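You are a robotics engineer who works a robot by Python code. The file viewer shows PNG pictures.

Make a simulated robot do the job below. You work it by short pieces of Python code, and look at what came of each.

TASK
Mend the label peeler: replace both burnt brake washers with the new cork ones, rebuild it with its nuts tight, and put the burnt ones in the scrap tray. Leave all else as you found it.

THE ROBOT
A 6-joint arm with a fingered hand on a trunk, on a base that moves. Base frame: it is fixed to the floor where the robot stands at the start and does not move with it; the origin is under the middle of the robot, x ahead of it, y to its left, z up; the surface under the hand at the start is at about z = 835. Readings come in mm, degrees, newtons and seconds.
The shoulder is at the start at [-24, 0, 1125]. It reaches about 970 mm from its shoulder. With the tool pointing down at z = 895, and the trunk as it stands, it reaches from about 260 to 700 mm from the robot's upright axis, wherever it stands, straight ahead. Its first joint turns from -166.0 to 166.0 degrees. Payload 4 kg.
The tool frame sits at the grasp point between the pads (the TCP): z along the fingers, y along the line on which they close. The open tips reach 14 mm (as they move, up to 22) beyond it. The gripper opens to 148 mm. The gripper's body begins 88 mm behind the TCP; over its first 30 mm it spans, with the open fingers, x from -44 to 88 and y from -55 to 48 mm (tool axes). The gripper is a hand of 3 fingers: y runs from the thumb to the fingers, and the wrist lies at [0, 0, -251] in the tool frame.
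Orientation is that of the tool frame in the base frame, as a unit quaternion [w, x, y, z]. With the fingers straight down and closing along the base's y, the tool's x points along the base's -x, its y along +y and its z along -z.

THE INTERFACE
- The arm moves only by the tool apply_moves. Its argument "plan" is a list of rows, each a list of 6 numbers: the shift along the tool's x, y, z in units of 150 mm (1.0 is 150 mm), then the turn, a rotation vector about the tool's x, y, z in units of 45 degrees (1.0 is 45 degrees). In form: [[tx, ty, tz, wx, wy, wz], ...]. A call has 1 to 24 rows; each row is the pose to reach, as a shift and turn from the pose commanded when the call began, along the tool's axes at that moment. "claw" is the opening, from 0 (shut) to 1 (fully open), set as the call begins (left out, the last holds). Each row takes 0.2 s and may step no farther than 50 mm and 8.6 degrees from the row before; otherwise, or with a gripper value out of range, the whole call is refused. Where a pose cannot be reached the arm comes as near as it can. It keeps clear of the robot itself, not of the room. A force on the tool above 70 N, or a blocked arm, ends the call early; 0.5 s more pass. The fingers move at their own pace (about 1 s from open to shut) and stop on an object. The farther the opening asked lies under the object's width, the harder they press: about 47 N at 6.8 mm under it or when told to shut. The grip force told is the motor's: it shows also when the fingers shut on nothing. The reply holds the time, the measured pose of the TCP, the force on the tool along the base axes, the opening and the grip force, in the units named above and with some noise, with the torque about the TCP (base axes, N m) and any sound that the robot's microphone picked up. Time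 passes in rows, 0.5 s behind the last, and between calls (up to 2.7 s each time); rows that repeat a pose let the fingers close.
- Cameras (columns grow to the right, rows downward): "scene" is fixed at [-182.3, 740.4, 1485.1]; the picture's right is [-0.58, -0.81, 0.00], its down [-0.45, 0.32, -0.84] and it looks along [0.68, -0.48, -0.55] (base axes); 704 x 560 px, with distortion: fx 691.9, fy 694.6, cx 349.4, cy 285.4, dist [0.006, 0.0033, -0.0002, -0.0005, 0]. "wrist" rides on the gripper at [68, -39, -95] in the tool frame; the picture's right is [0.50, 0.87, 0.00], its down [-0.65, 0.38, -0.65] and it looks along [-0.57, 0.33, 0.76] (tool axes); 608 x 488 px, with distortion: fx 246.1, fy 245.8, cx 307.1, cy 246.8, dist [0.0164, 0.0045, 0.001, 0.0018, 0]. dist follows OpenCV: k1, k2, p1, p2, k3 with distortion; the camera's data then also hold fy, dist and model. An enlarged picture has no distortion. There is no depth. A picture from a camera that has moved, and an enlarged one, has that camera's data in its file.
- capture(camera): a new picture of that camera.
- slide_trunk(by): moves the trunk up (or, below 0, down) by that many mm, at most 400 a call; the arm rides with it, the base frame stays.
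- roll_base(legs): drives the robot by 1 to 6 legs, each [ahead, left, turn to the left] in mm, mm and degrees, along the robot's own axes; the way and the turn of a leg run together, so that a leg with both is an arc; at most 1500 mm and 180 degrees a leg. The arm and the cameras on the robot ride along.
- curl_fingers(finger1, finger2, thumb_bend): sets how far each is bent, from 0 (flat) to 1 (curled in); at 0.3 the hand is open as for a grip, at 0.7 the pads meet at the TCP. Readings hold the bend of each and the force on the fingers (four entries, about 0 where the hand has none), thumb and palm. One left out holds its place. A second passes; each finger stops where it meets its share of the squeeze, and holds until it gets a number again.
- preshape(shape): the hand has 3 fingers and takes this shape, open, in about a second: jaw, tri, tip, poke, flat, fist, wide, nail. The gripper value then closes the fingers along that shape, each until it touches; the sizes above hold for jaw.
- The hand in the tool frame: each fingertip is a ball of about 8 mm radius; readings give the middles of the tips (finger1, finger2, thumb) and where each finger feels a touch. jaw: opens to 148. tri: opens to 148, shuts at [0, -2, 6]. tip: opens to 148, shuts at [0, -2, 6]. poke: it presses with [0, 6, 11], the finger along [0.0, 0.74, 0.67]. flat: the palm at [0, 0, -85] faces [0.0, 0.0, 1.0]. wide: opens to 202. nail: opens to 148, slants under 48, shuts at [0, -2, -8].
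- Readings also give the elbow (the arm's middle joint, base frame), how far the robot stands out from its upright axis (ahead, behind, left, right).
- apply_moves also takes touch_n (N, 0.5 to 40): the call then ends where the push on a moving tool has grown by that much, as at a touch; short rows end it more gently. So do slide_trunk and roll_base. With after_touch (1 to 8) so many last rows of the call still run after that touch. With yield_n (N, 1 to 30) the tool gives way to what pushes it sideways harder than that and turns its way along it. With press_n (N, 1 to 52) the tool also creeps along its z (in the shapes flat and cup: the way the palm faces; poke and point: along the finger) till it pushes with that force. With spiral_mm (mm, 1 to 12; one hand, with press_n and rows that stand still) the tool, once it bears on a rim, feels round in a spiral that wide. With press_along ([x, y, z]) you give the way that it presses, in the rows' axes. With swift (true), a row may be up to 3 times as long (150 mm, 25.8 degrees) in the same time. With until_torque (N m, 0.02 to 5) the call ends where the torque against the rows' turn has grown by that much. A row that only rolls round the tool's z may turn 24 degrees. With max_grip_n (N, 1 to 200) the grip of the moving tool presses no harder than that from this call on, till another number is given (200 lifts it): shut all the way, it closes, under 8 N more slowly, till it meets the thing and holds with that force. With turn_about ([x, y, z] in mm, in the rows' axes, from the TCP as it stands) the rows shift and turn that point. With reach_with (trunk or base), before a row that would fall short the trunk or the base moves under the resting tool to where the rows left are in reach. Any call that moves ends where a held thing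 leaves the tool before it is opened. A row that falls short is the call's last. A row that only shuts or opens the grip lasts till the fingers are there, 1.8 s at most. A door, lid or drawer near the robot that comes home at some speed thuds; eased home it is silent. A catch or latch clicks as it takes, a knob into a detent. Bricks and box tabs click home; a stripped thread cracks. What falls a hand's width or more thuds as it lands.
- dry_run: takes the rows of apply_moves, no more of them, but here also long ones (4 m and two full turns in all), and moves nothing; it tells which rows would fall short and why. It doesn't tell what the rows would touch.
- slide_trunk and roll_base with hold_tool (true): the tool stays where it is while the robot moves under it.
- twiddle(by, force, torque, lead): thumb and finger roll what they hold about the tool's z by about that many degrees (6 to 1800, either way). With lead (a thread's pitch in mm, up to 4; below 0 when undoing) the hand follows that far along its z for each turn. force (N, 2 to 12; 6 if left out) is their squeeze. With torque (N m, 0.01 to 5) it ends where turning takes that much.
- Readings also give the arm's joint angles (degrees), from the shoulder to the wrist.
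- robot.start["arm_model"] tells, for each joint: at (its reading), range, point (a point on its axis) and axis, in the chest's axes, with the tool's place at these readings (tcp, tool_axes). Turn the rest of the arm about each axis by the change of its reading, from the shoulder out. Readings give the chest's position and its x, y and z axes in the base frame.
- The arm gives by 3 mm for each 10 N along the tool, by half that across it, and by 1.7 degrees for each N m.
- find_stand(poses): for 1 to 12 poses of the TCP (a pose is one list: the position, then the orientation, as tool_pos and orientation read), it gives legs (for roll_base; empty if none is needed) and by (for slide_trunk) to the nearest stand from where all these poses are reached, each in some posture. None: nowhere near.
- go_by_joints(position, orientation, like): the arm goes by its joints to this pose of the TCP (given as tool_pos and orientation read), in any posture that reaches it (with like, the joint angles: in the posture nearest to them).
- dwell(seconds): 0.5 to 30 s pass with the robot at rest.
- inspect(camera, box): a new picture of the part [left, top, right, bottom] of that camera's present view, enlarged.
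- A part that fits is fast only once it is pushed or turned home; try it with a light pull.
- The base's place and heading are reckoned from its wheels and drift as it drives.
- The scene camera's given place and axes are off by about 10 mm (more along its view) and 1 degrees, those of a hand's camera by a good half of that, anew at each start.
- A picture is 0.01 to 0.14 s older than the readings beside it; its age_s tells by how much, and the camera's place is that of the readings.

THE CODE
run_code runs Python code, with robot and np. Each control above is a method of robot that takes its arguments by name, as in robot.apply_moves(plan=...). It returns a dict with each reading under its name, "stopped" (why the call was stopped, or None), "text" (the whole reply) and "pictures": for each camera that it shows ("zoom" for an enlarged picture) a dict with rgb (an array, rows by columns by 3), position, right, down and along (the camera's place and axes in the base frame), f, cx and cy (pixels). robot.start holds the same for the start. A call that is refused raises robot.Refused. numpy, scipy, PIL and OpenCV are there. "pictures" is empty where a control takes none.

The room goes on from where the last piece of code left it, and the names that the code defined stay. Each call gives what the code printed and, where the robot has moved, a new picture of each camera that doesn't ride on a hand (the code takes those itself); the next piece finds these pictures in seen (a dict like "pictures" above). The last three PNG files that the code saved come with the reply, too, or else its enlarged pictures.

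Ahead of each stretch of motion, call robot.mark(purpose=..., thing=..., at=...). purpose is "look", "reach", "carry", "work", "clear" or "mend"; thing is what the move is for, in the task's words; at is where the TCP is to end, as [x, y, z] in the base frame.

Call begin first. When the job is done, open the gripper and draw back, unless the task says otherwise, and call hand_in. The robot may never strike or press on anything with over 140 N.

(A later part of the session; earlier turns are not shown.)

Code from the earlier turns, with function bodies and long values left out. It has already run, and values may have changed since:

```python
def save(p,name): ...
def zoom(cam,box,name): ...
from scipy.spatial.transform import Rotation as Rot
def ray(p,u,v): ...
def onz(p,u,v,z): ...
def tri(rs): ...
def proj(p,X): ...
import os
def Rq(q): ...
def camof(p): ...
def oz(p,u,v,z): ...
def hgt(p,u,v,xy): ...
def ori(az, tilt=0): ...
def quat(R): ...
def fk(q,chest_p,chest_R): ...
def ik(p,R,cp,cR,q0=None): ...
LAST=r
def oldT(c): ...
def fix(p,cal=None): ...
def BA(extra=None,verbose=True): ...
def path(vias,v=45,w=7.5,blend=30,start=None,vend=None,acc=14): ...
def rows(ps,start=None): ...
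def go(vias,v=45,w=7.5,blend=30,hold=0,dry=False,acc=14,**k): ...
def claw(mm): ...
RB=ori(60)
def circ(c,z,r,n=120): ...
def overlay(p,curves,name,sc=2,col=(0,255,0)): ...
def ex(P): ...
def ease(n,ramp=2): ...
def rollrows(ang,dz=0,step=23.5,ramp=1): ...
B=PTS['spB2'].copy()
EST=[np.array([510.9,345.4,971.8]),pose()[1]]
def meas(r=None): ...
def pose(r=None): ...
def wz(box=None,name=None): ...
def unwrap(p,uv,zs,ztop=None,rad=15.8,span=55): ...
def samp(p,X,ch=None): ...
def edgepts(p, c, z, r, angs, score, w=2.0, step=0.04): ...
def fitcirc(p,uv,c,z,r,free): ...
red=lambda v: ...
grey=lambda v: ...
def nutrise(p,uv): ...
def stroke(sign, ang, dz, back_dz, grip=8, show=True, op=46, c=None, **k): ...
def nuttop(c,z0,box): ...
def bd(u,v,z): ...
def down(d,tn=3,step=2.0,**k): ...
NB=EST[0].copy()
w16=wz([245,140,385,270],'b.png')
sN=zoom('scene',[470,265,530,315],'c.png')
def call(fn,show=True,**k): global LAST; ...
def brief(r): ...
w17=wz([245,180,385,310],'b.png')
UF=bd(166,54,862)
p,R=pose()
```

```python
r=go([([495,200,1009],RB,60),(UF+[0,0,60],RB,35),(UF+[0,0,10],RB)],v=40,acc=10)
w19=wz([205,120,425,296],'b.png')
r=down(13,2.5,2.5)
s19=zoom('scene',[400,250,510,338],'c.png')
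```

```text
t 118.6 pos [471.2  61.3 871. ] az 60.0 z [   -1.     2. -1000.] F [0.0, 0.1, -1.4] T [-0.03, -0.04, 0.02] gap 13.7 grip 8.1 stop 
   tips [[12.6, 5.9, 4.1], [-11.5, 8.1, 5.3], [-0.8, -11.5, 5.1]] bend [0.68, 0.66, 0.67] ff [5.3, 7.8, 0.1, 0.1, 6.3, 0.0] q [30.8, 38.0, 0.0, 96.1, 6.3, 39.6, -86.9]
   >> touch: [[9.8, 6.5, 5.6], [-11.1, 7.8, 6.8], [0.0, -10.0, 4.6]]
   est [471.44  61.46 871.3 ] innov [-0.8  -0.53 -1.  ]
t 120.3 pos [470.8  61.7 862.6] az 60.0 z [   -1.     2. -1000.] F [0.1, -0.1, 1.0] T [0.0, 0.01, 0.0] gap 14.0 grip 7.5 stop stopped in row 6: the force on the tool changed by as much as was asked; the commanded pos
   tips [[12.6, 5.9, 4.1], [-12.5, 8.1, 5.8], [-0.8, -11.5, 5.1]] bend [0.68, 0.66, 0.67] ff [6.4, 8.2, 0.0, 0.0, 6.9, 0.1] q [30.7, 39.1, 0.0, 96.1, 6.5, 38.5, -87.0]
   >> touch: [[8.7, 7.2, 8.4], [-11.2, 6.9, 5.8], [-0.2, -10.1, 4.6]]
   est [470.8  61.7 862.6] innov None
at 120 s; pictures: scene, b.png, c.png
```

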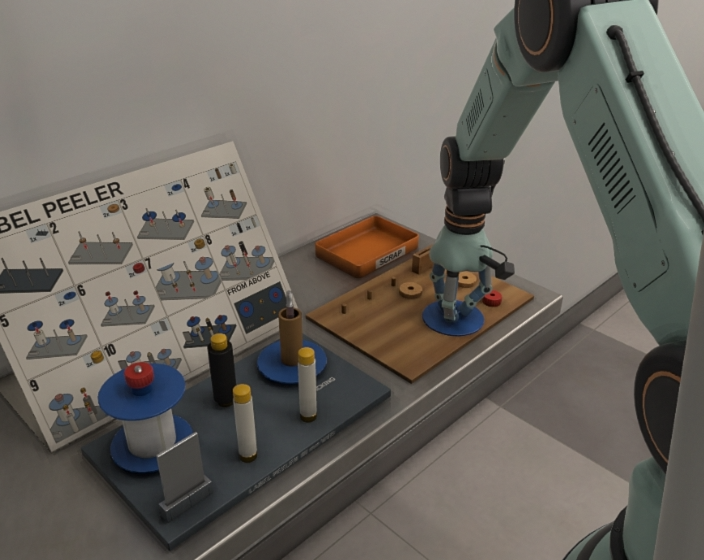

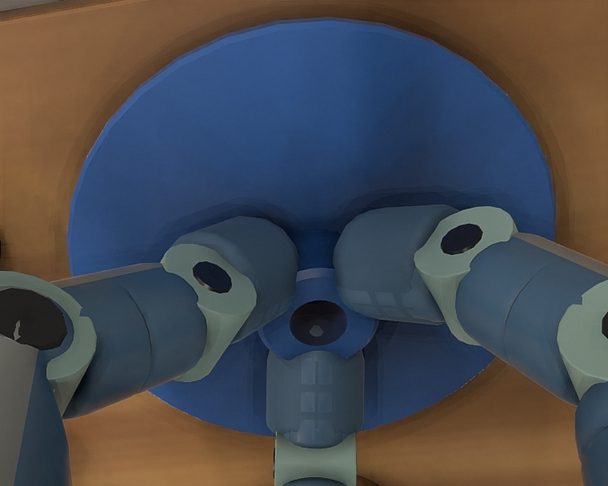

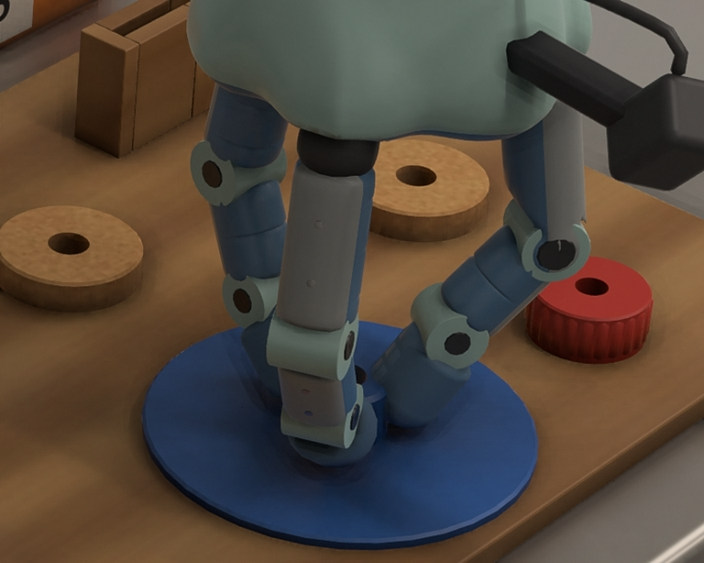

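```python
UFB=EST[0].copy()
robot.mark(purpose='reach',thing='core of the backing reel',at=[511.2,345.5,933])
call('apply_moves',plan=[[0,0,-.5/150,0,0,0],[0,0,-2/150,0,0,0]],claw=claw(52),show=False)
p,R=pose()
r=go([(p+[0,0,50],None,25),([495,220,1000],RB,60),([511.2,345.5,1010],RB,18),([511.2,345.5,965],RB,0,20)],v=45)
w20=wz([225,120,405,310],'b.png');print(proj(fix(w20),B))
sUF=zoom('scene',[410,282,500,354],'c.png')
s20=zoom('scene',[230,275,350,395],'a.png')
```

```text
t 124.8 pos [512.3 344.8 963.8] az 60.0 z [   -1.     2. -1000.] F [0.3, -0.4, -0.5] T [-0.02, 0.01, -0.02] gap 52.4 grip 0.1 stop 
   tips [[29.0, 17.1, 5.9], [-29.3, 17.3, 5.6], [0.5, -34.4, 6.2]] bend [0.56, 0.56, 0.56] ff [0.0, 0.0, 0.0, 0.0, 0.1, 0.0] q [-0.2, 29.1, 0.0, 92.4, 0.2, 50.9, -51.4]
   est [511.97 345.01 964.16] innov [ 1.1 -0.7 -1.2]
[[305.82 339.5 ]]
at 125 s; pictures: scene, b.png, c.png, a.png
```

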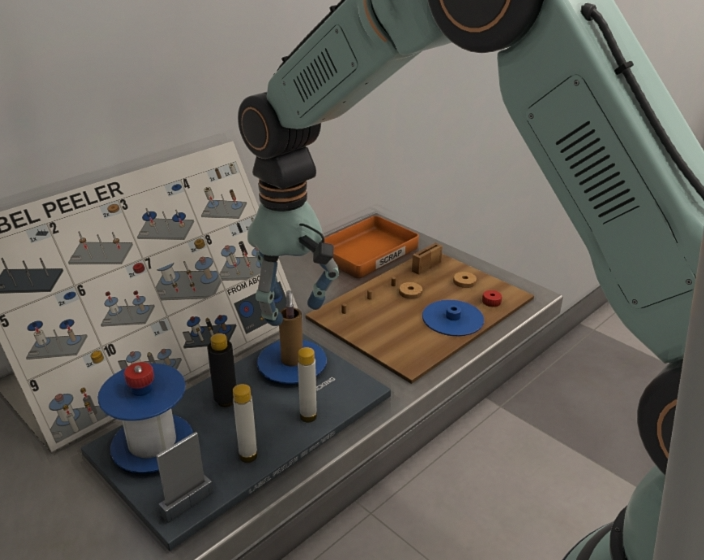

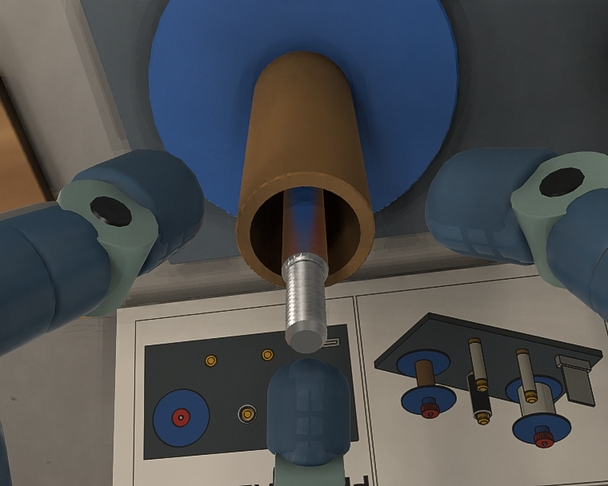

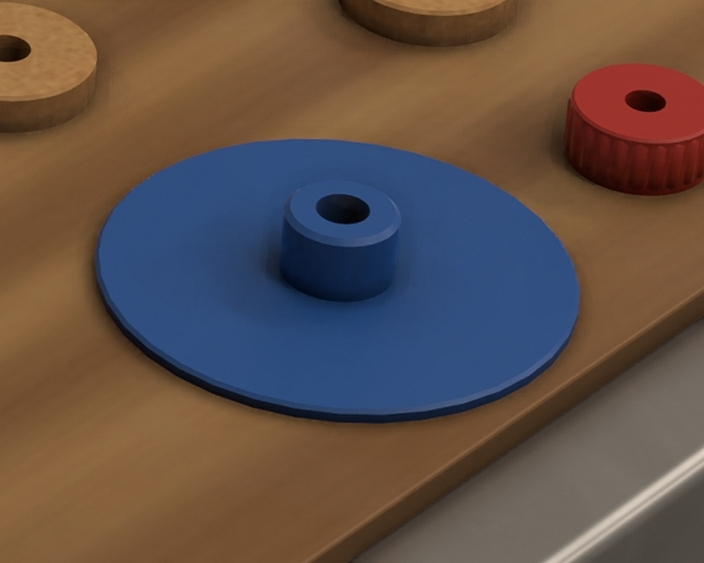

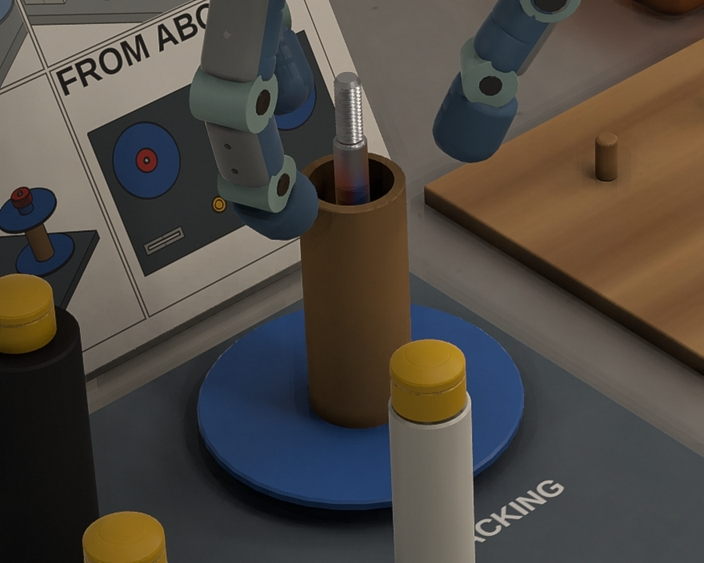

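```python
print('UF by scene',oz(sUF,342,208,858.5),UFB)
r=go([([511.2,345.5,932],RB)],v=16)
r=call('apply_moves',plan=[[0]*6]*4,claw=0,max_grip_n=5)
w21=wz([225,120,405,310],'b.png')
```

```text
UF by scene [472.82  62.06 858.5 ] [470.8  61.7 862.6]
t 125.8 pos [512.5 345.1 931.6] az 60.0 z [   -1.     2. -1000.] F [-0.5, 0.2, 0.0] T [0.01, 0.03, 0.01] gap 52.4 grip 0.0 stop 
   tips [[29.0, 17.1, 5.9], [-29.3, 17.3, 5.6], [0.5, -34.4, 6.2]] bend [0.56, 0.56, 0.56] ff [0.1, 0.0, 0.1, 0.0, 0.0, 0.1] q [-0.2, 31.8, 0.0, 93.6, 0.2, 46.9, -51.4]
   est [512.11 345.22 931.72] innov [ 1.3 -0.4 -0.4]
t 127.6 pos [512.3 345.1 931.8] az 60.0 z [   -1.     2. -1000.] F [0.1, 0.3, 0.3] T [0.0, -0.01, -0.02] gap 27.5 grip 3.2 stop 
   tips [[18.7, 11.2, 6.0], [-17.8, 9.7, 5.3], [0.1, -21.7, 5.8]] bend [0.63, 0.63, 0.62] ff [3.8, 4.1, 0.0, 0.0, 3.8, 0.0] q [-0.2, 31.8, 0.0, 93.7, 0.2, 46.9, -51.4]
   >> mean force: [0.0, 0.06, 0.2]
   >> touch: [[12.5, 8.6, 5.5], [-12.9, 7.3, 5.6], [1.4, -16.5, 6.0]]
   est [512.19 345.17 931.75] innov [ 0.19 -0.12  0.08]
at 128 s; pictures: scene, b.png
```

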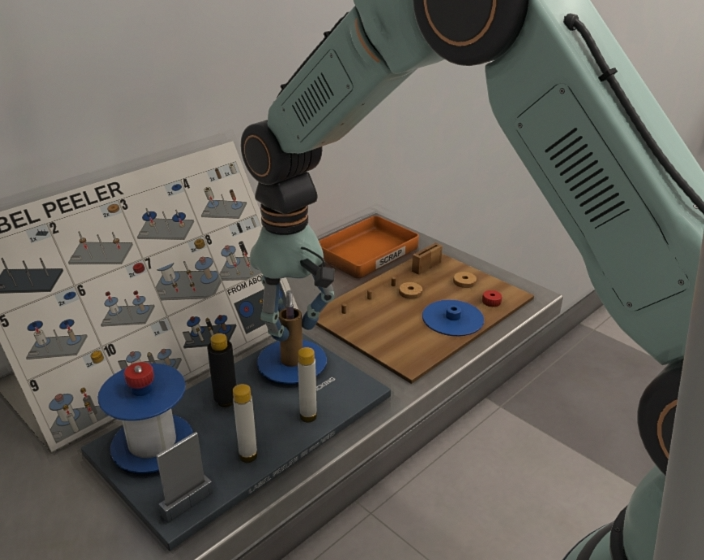

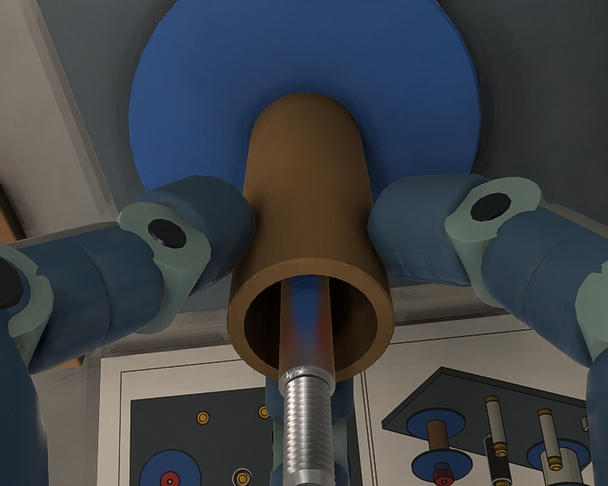

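```python
CO=bd(46,148,912);print(CO)
robot.mark(purpose='carry',thing='core of the backing reel',at=CO.tolist())
p,R=pose()
r=go([(p+[-.5,0,25],None,0,12),([511.3,345.4,1072],RB,14),([CO[0],CO[1]+25,1060],RB,50),(CO+[0,0,60],RB,20),(CO+[0,0,7],RB)],v=36,acc=10)
w22=wz([225,80,405,310],'b.png')
s22=zoom('scene',[280,220,430,350],'c.png')
```

```text
[546.69 194.71 912.  ]
t 131.3 pos [546.2 194.  919.9] az 59.9 z [    1.    -2. -1000.] F [-0.8, 0.2, 0.5] T [0.0, -0.04, 0.04] gap 27.1 grip 3.2 stop 
   tips [[19.2, 10.1, 5.0], [-17.8, 9.7, 5.3], [0.0, -22.7, 5.5]] bend [0.63, 0.63, 0.62] ff [3.0, 3.2, 0.0, 0.0, 3.4, 0.0] q [15.4, 37.1, 0.0, 86.0, 2.4, 49.5, -68.2]
   >> touch: [[13.4, 7.3, 5.7], [-12.8, 5.6, 6.2], [0.8, -17.7, 6.2]]
   est [546.49 194.43 919.36] innov [-0.49 -0.71  0.9 ]
at 131 s; pictures: scene, b.png, c.png
```

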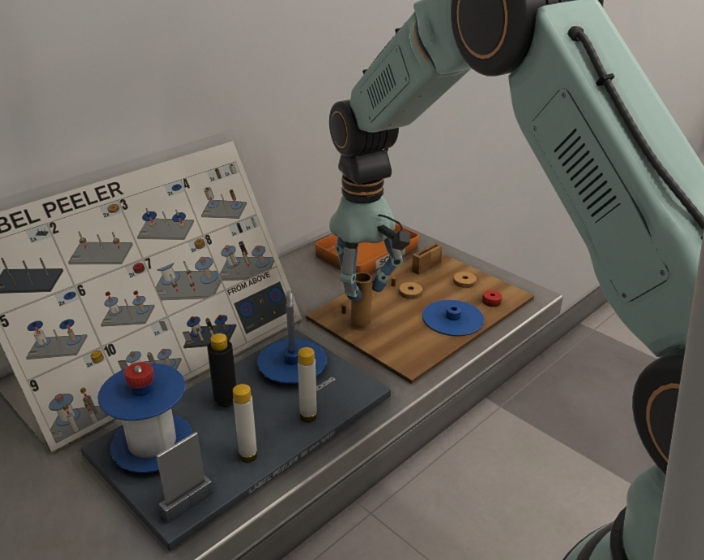

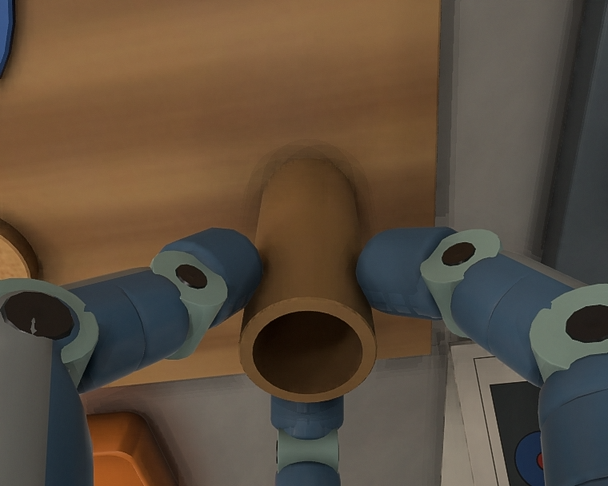

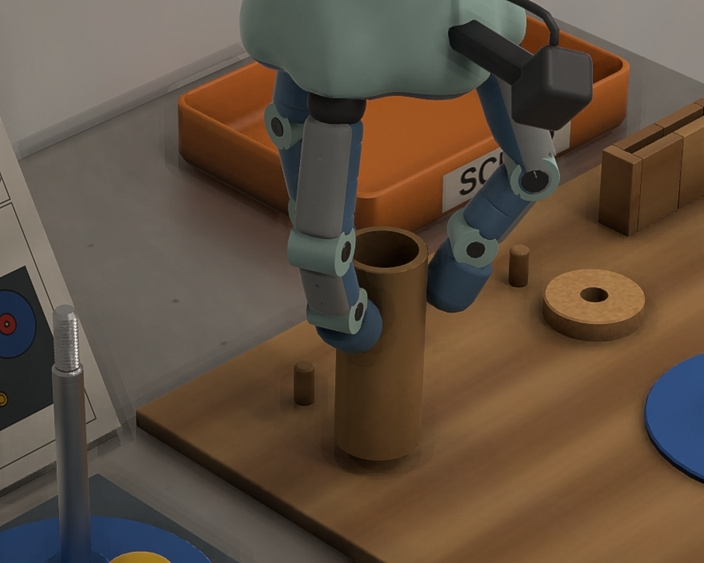

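```python
r=down(11,2.5,2.2)
COB=EST[0].copy()
if r['stopped']:
    robot.mark(purpose='reach',thing='lower flange of the backing reel',at=[504,333,1000])
    call('apply_moves',plan=[[0]*6]*2,claw=claw(56),show=False)
    p,R=pose()
    r=go([(p+[0,0,55],None,15),([520,270,1003],ori(60,14),40),([504,333,1003],ori(60,27))],v=40,acc=10)
    w23=wz(None,'b.png')
    s23=zoom('scene',[230,190,400,330],'c.png')
    sCO=zoom('scene',[315,260,405,332],'a.png')
```

```text
t 132.9 pos [545.5 194.7 911.8] az 59.9 z [    1.    -2. -1000.] F [1.3, 0.4, 1.4] T [0.03, 0.01, 0.03] gap 27.2 grip 3.9 stop stopped in row 5: the force on the tool changed by as much as was asked; the commanded pos
   tips [[19.1, 11.5, 6.9], [-17.8, 9.7, 5.3], [0.1, -21.8, 6.0]] bend [0.63, 0.63, 0.62] ff [3.3, 3.8, 0.0, 0.0, 4.1, 0.1] q [15.4, 37.9, 0.0, 86.2, 2.4, 48.6, -68.2]
   >> touch: [[13.2, 8.0, 6.5], [-12.3, 7.3, 6.4], [-0.6, -16.0, 6.5]]
   est [545.5 194.7 911.8] innov None
t 136.3 pos [ 504.1  333.1 1003.4] az 60.0 z [ 227.  390. -892.] F [0.3, 0.0, -0.3] T [-0.01, 0.03, 0.0] gap 54.7 grip 0.0 stop 
   tips [[31.5, 18.9, 6.1], [-31.7, 18.2, 5.9], [0.4, -36.6, 5.7]] bend [0.55, 0.55, 0.55] ff [0.0, 0.0, 0.0, 0.0, 0.0, 0.0] q [12.2, 19.4, 0.0, 107.6, 41.3, 40.5, -94.3]
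   est [ 504.04  333.04 1003.16] innov [0.1 0.1 0.4]
at 136 s; pictures: scene, b.png, c.png, a.png
```

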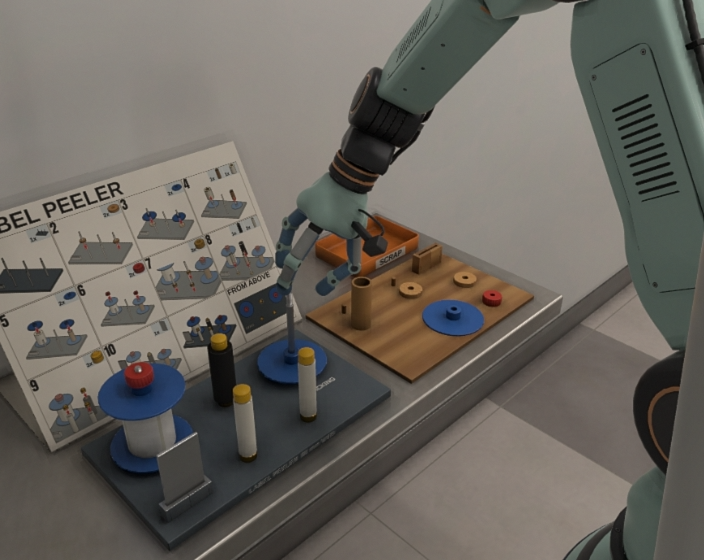

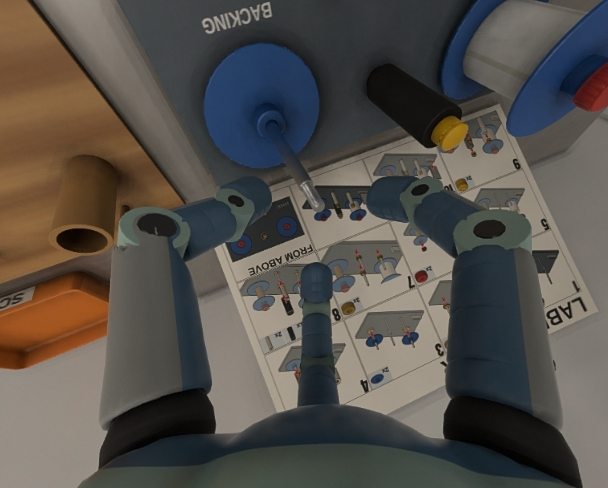

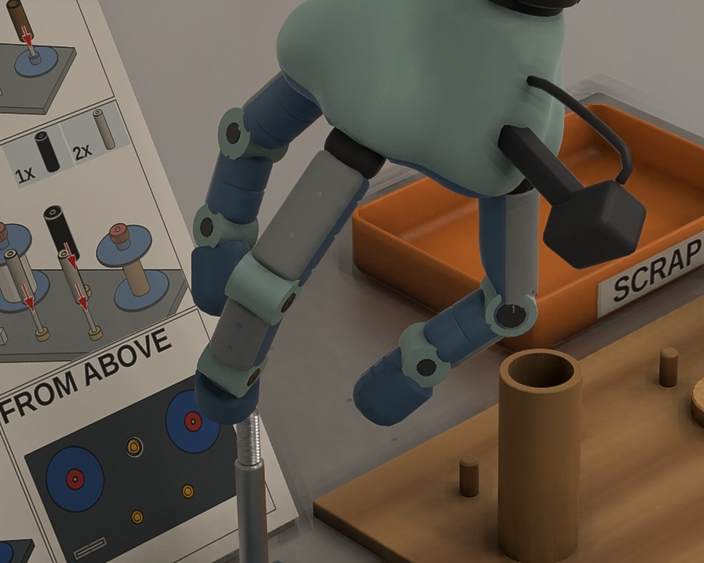

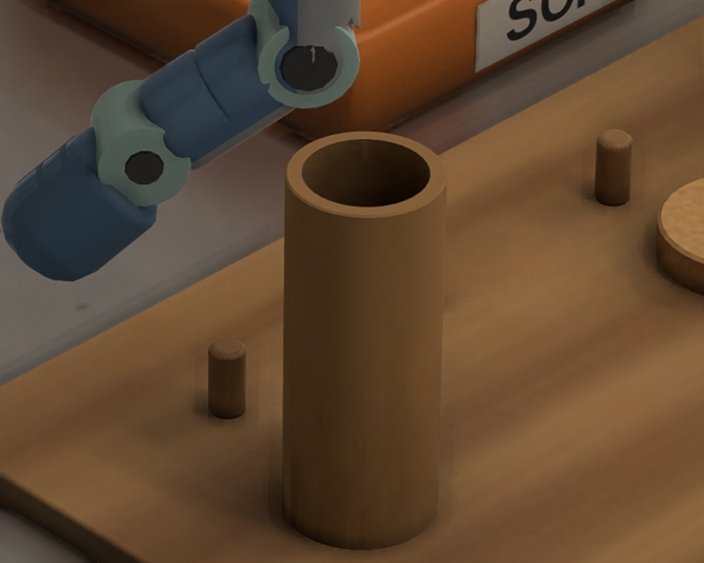

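```python
P23=pose();T23=LAST['fingertips']
r=call('curl_fingers',thumb_bend=0.9)
w24=wz(None,'b.png')
s24=zoom('scene',[265,205,385,305],'c.png')
```

```text
t 137.6 pos [ 504.3  332.7 1003.4] az 59.9 z [ 226.  393. -891.] F [0.7, -0.8, 0.5] T [-0.01, 0.02, 0.02] gap 33.5 grip 0.1 stop 
   tips [[31.5, 18.9, 6.1], [-31.7, 18.2, 5.9], [-0.2, -19.1, 3.1]] bend [0.55, 0.55, 0.61] ff [0.0, 0.0, 0.1, 0.0, 0.0, 0.1] q [12.3, 19.5, 0.0, 107.6, 41.4, 40.6, -94.3]
   >> mean force: [-0.02, 0.24, 0.04]
   est [ 504.14  332.9  1003.26] innov [ 0.26 -0.34  0.24]
at 138 s; pictures: scene, b.png, c.png
```

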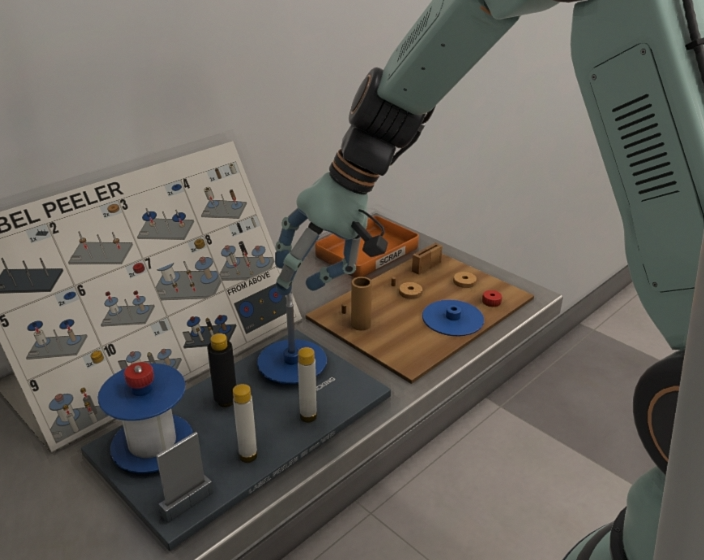

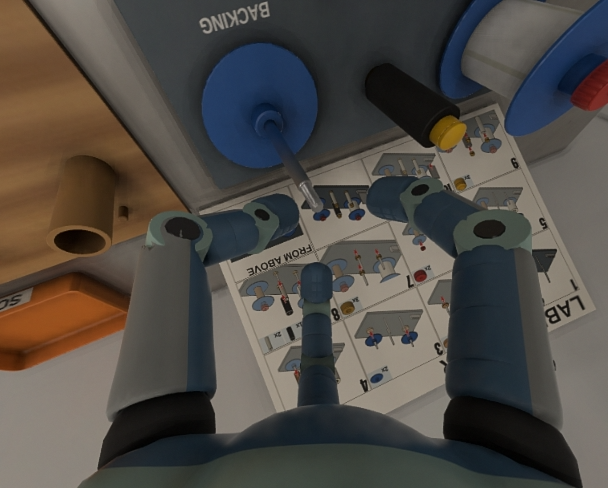

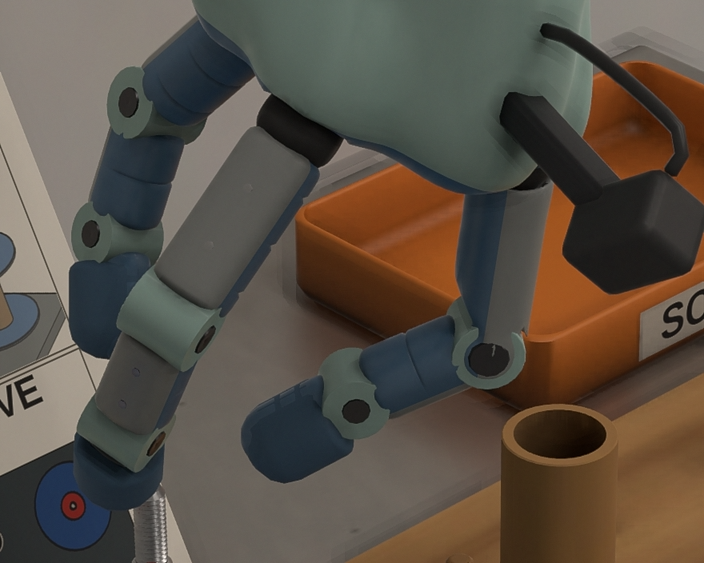

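```python
r=call('dwell',seconds=1.5)
s25=zoom('scene',[265,205,385,305],'c.png')
```

```text
t 139.1 pos [ 504.3  332.7 1003.5] az 59.9 z [ 226.  393. -891.] F [0.4, -0.1, 0.2] T [0.0, 0.04, 0.0] gap 22.7 grip 0.0 stop 
   tips [[31.5, 18.9, 6.1], [-31.7, 18.2, 5.9], [-0.4, -1.0, -2.9]] bend [0.55, 0.55, 0.68] ff [0.0, 0.0, 0.0, 0.1, 0.1, 0.0] q [12.3, 19.5, 0.0, 107.6, 41.4, 40.6, -94.3]
   >> mean force: [0.02, -0.1, -0.05]
   est [ 504.21  332.82 1003.35] innov [ 0.16 -0.2   0.24]
at 139 s; pictures: scene, c.png
```

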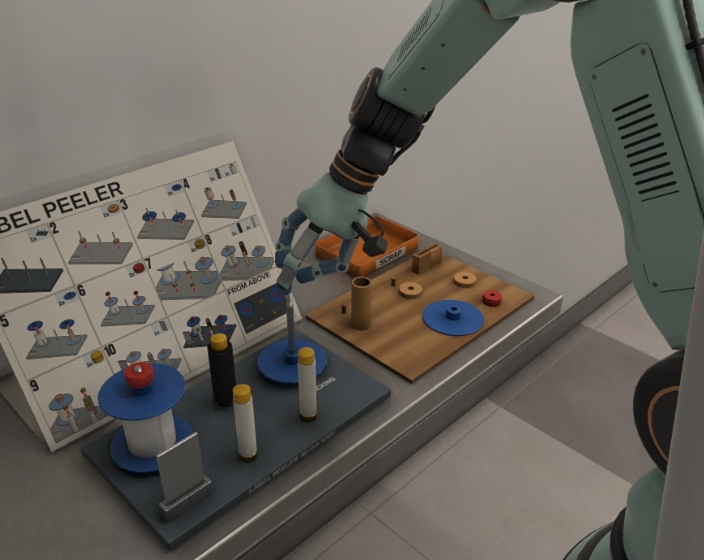

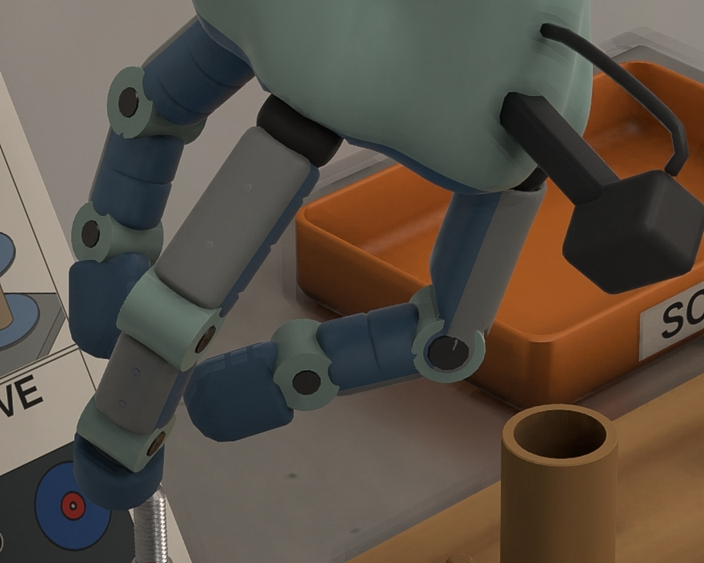

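```python
def ontool(p,u,v,ps,x=0.):
    o,d=ray(fix(p),u,v);P,R=ps;o=R.T@(o-P);d=R.T@d;return o+d*(x-o[0])/d[0]
ps=pose()
print('open',[ontool(s23,u,v,P23,9)[1:] for u,v in [(510,314),(426,367)]],ontool(s23,381,400,P23)[1:],T23[2])
print('mid',[ontool(s24,u,v,ps,9)[1:] for u,v in [(489,357),(355,411)]],ontool(s24,280,442,ps)[1:])
print('0.9',[ontool(s25,u,v,ps,9)[1:] for u,v in [(448,353),(306,382)]],ontool(s25,228,397,ps)[1:])
sF=zoom('scene',[255,150,425,320],'t.png')
P,R=ps
def T(X): return np.atleast_2d(X)@R.T+P
def seg(a,b,n=40): return T(np.linspace(a,b,n))
cs=[]
for z in (-88,-136):
    cs+=[seg([-44,48,z],[44,48,z]),seg([-44,-48,z],[44,-48,z]),seg([44,-48,z],[44,48,z]),seg([-44,-48,z],[-44,48,z])]
cs+=[seg([0,0,20],[0,0,-250],90),T(LAST['fingertips']),T([[0,y,-88] for y in (0,20,30,40,48)])]
overlay(sF,cs,'a.png')
```

```text
open [array([-60.28, -43.1 ]), array([-44.09, -13.59])] [-39.25   8.98] [0.4, -36.6, 5.7]
mid [array([-54.6 , -39.73]), array([-32.3 , -13.67])] [-22.77   6.08]
0.9 [array([-45.24, -36.79]), array([-18.19, -16.2 ])] [-5.98 -0.32]
at 139 s; pictures: t.png, a.png
```

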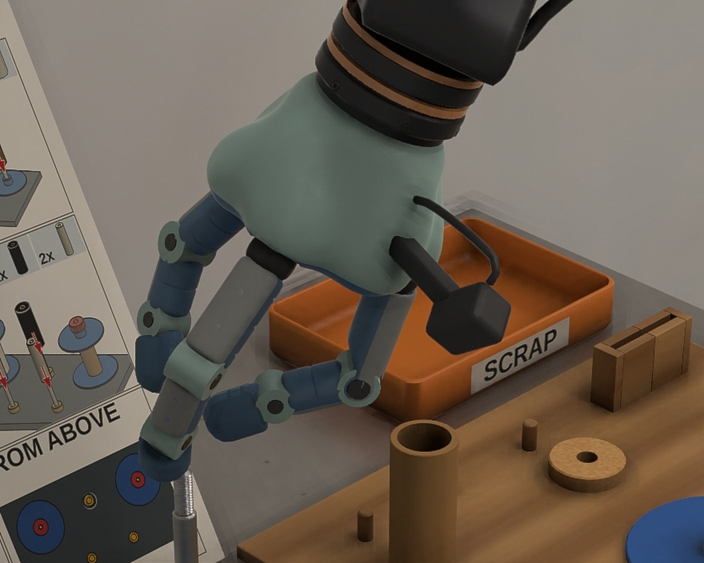

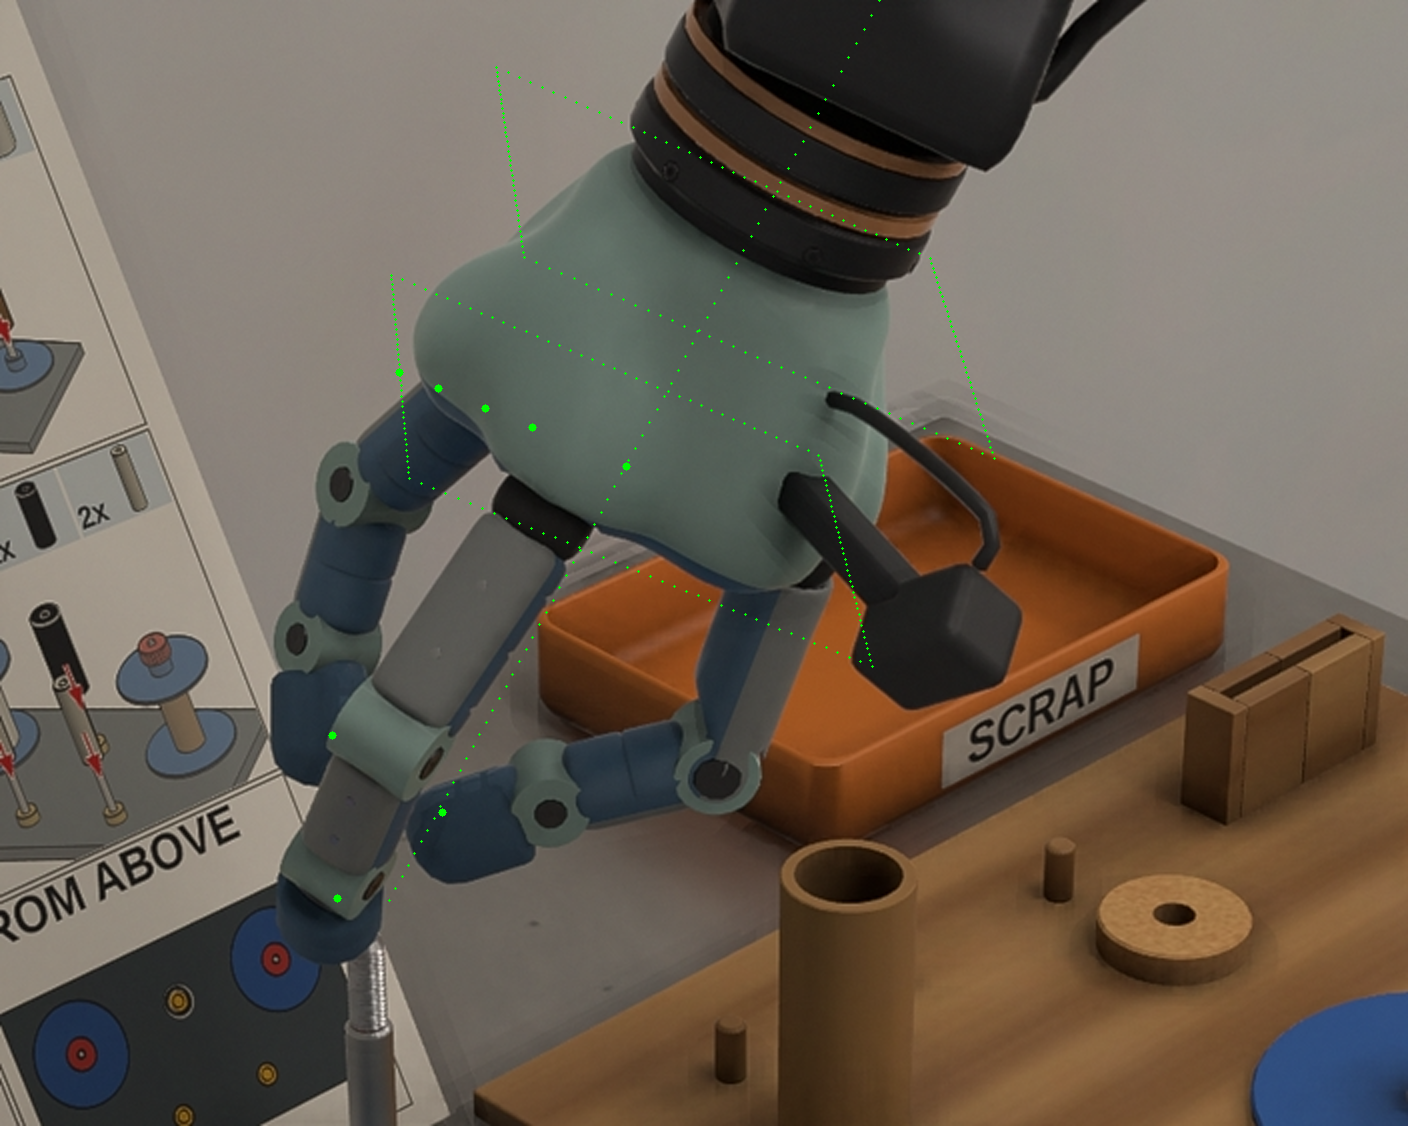

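```python
r=call('curl_fingers',finger1=0.58,finger2=0.58)
s26=zoom('scene',[265,205,385,305],'c.png')
w26=wz(None,'b.png')
```

```text
t 140.4 pos [ 504.3  332.7 1003.5] az 59.9 z [ 226.  393. -891.] F [-0.4, 0.4, 0.0] T [0.02, 0.03, -0.04] gap 20.4 grip 0.0 stop 
   tips [[28.1, 16.2, 5.2], [-28.2, 15.1, 6.1], [0.1, 17.1, -16.6]] bend [0.57, 0.57, 0.88] ff [0.0, 0.0, 0.0, 0.0, 0.0, 0.0] q [12.3, 19.5, 0.0, 107.6, 41.4, 40.6, -94.3]
   >> mean force: [0.03, -0.04, 0.0]
   est [ 504.24  332.77 1003.41] innov [ 0.09 -0.12  0.15]
at 140 s; pictures: scene, c.png, b.png
```

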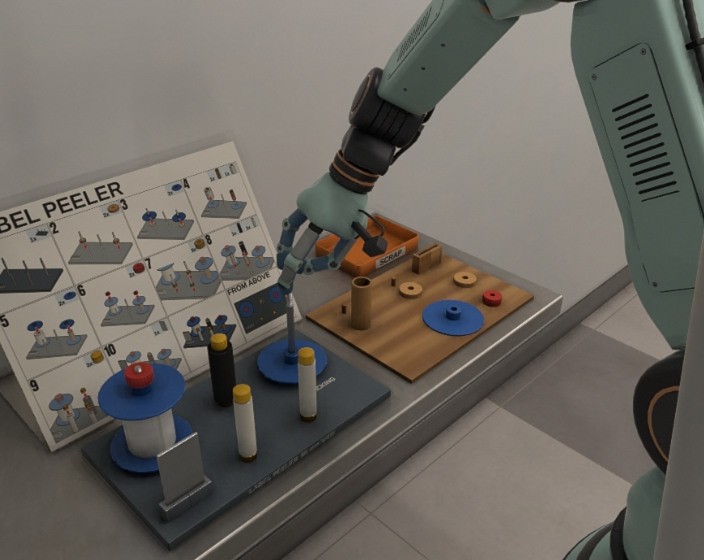

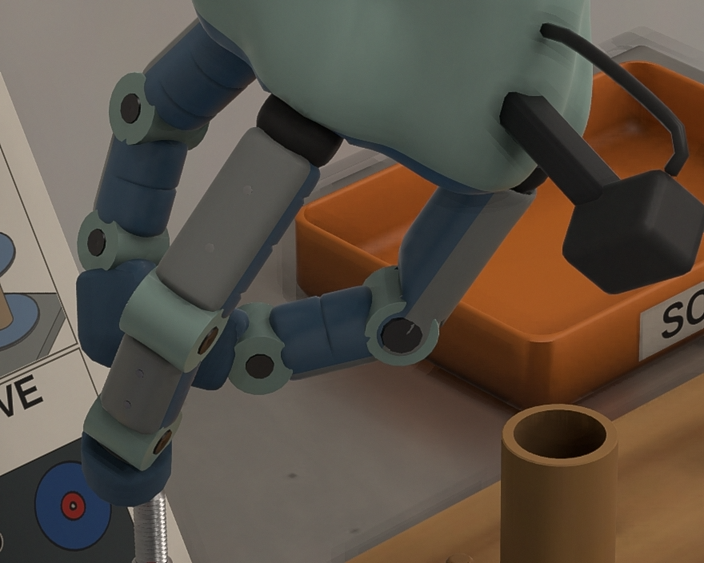

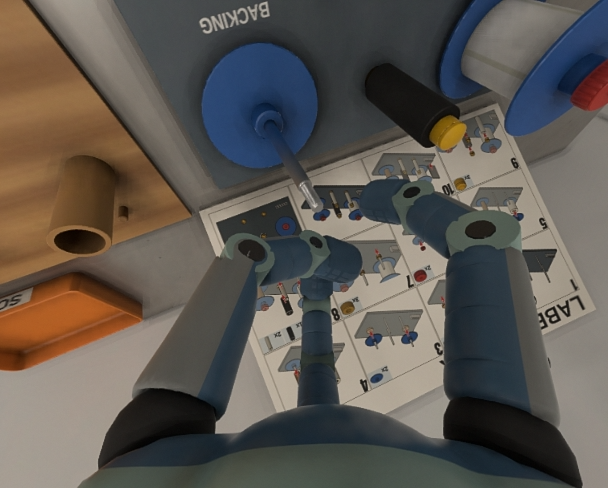

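```python
def pinchR(Tt,Ft,naz,tilt):
    # tool orientation with the line thumb->finger1 level, the spindle leaning towards the gap, that gap facing azimuth naz
    d=np.array(Ft,float)-Tt;d/=np.linalg.norm(d)
    zz=np.array([0,0,1.])-d*d[2];zz/=np.linalg.norm(zz);n=np.cross(zz,d)
    t=np.radians(tilt);up=n*np.sin(t)-zz*np.cos(t);hn=n*np.cos(t)+zz*np.sin(t)
    a=np.radians(naz);Hn=np.array([np.cos(a),np.sin(a),0]);Up=np.array([0,0,1.])
    A=np.stack([hn,up,np.cross(hn,up)],1);Bm=np.stack([Hn,Up,np.cross(Hn,Up)],1)
    return Bm@A.T,d,up,hn
Tt=np.array([0,-4,5.]);Ft=np.array([29,16.7,6])
RP,d_,up_,hn_=pinchR(Tt,Ft,60,29)
m_=Tt+d_*(8+12+3)
print(RP,d_,up_,'spindle at palm level',m_+up_*((-88-m_[2])/up_[2]),'top',m_+up_*104)
tgt=np.array([511.2,345.5,1000])-RP@m_
print(tgt)
r=call('curl_fingers',finger1=0.49,finger2=0.47,thumb_bend=0.715)
r=go([(tgt,RP)],v=20,w=5)
s27=zoom('scene',[245,205,385,325],'c.png')
w27=wz(None,'b.png')
```

```text
[[-0.96 -0.15  0.22]
 [-0.04  0.9   0.43]
 [-0.26  0.41 -0.87]] [0.81 0.58 0.03] [-0.26  0.41 -0.87] spindle at palm level [ -9.32  53.15 -88.  ] top [ -8.5   51.88 -85.28]
[ 529.42  335.43 1006.01]
t 141.7 pos [ 504.3  332.7 1003.5] az 59.9 z [ 226.  393. -891.] F [0.4, 0.2, 0.0] T [-0.02, -0.01, 0.0] gap 27.9 grip 0.0 stop 
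   tips [[38.3, 21.5, 6.0], [-38.0, 21.6, 6.7], [0.0, 9.3, -10.2]] bend [0.51, 0.5, 0.8] ff [0.0, 0.0, 0.0, 0.1, 0.0, 0.1] q [12.3, 19.5, 0.0, 107.6, 41.4, 40.6, -94.3]
   >> mean force: [0.14, 0.26, 0.03]
   est [ 504.27  332.74 1003.45] innov [ 0.06 -0.07  0.09]
t 144.0 pos [ 528.7  337.3 1005.9] az 99.5 z [ 222.  432. -874.] F [-0.6, -0.6, -0.1] T [0.0, 0.02, 0.0] gap 32.7 grip 0.0 stop 
   tips [[40.3, 22.7, 6.6], [-43.5, 24.7, 6.5], [0.6, -0.8, -1.2]] bend [0.49, 0.47, 0.72] ff [0.0, 0.0, 0.0, 0.0, 0.0, 0.0] q [12.8, 22.8, 0.0, 102.2, 43.0, 43.9, -130.8]
   est [ 528.92  336.74 1005.93] innov [-0.72  1.87 -0.11]
at 144 s; pictures: scene, c.png, b.png
```

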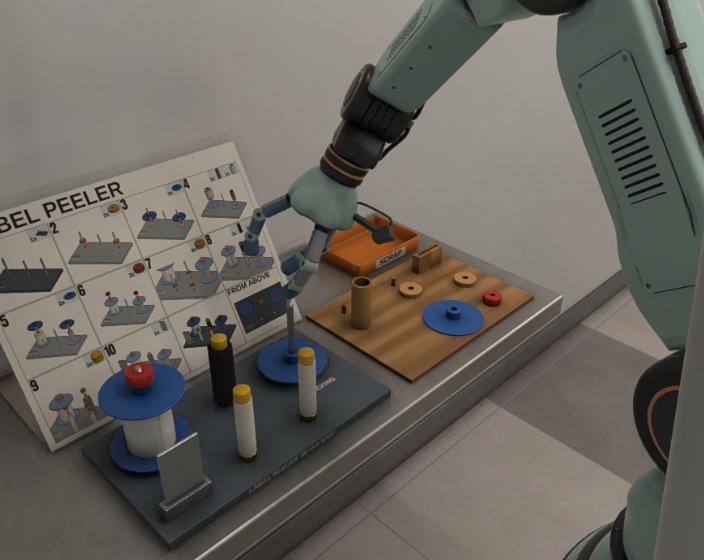

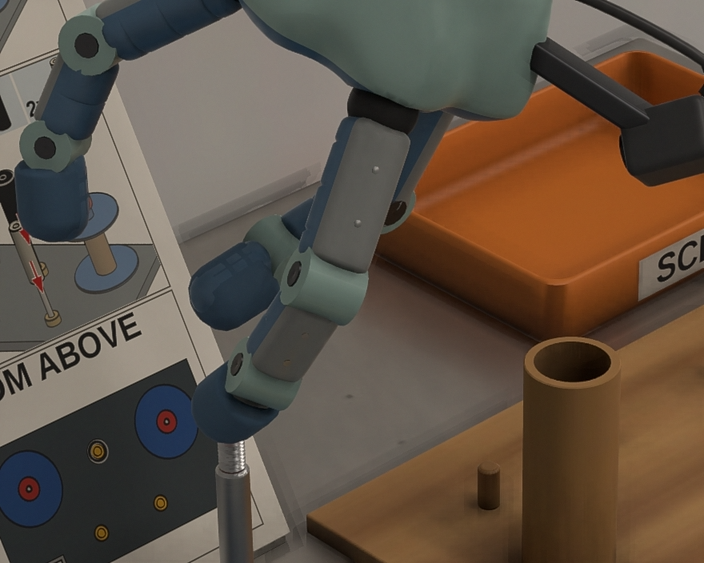

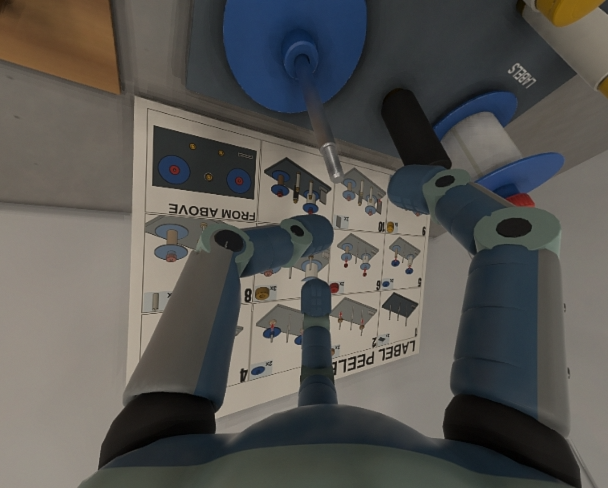

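```python
w27z=wz([260,130,460,290],'t.png')
P,R=pose();tp=np.array(LAST['fingertips'])
def sph(c,r,p,n=60):
    v=c-fix(p)['position'];v/=np.linalg.norm(v);a=np.cross(v,[0,0,1]);a/=np.linalg.norm(a);b=np.cross(v,a);t=np.linspace(0,2*np.pi,n)
    return c+r*(np.outer(np.cos(t),a)+np.outer(np.sin(t),b))
overlay(w27z,[sph(T(t)[0],8,w27z) for t in tp]+[T(tp),np.array([[511.2,345.5,976.3]]),circ(B,874.5,12,40)],'a.png')
overlay(s27,[sph(T(t)[0],8,s27) for t in tp]+[T(tp),np.array([[511.2,345.5,976.3]])],'b.png')
s27b=zoom('scene',[250,320,340,392],'t.png')
overlay(s27b,[circ(B,874.5,12,40),circ(B,860,12,40),circ(B,860,50),circ(B,857,50)],'c.png')
os.remove('t.png')
```

```text
at 144 s; pictures: a.png, b.png, c.png
```

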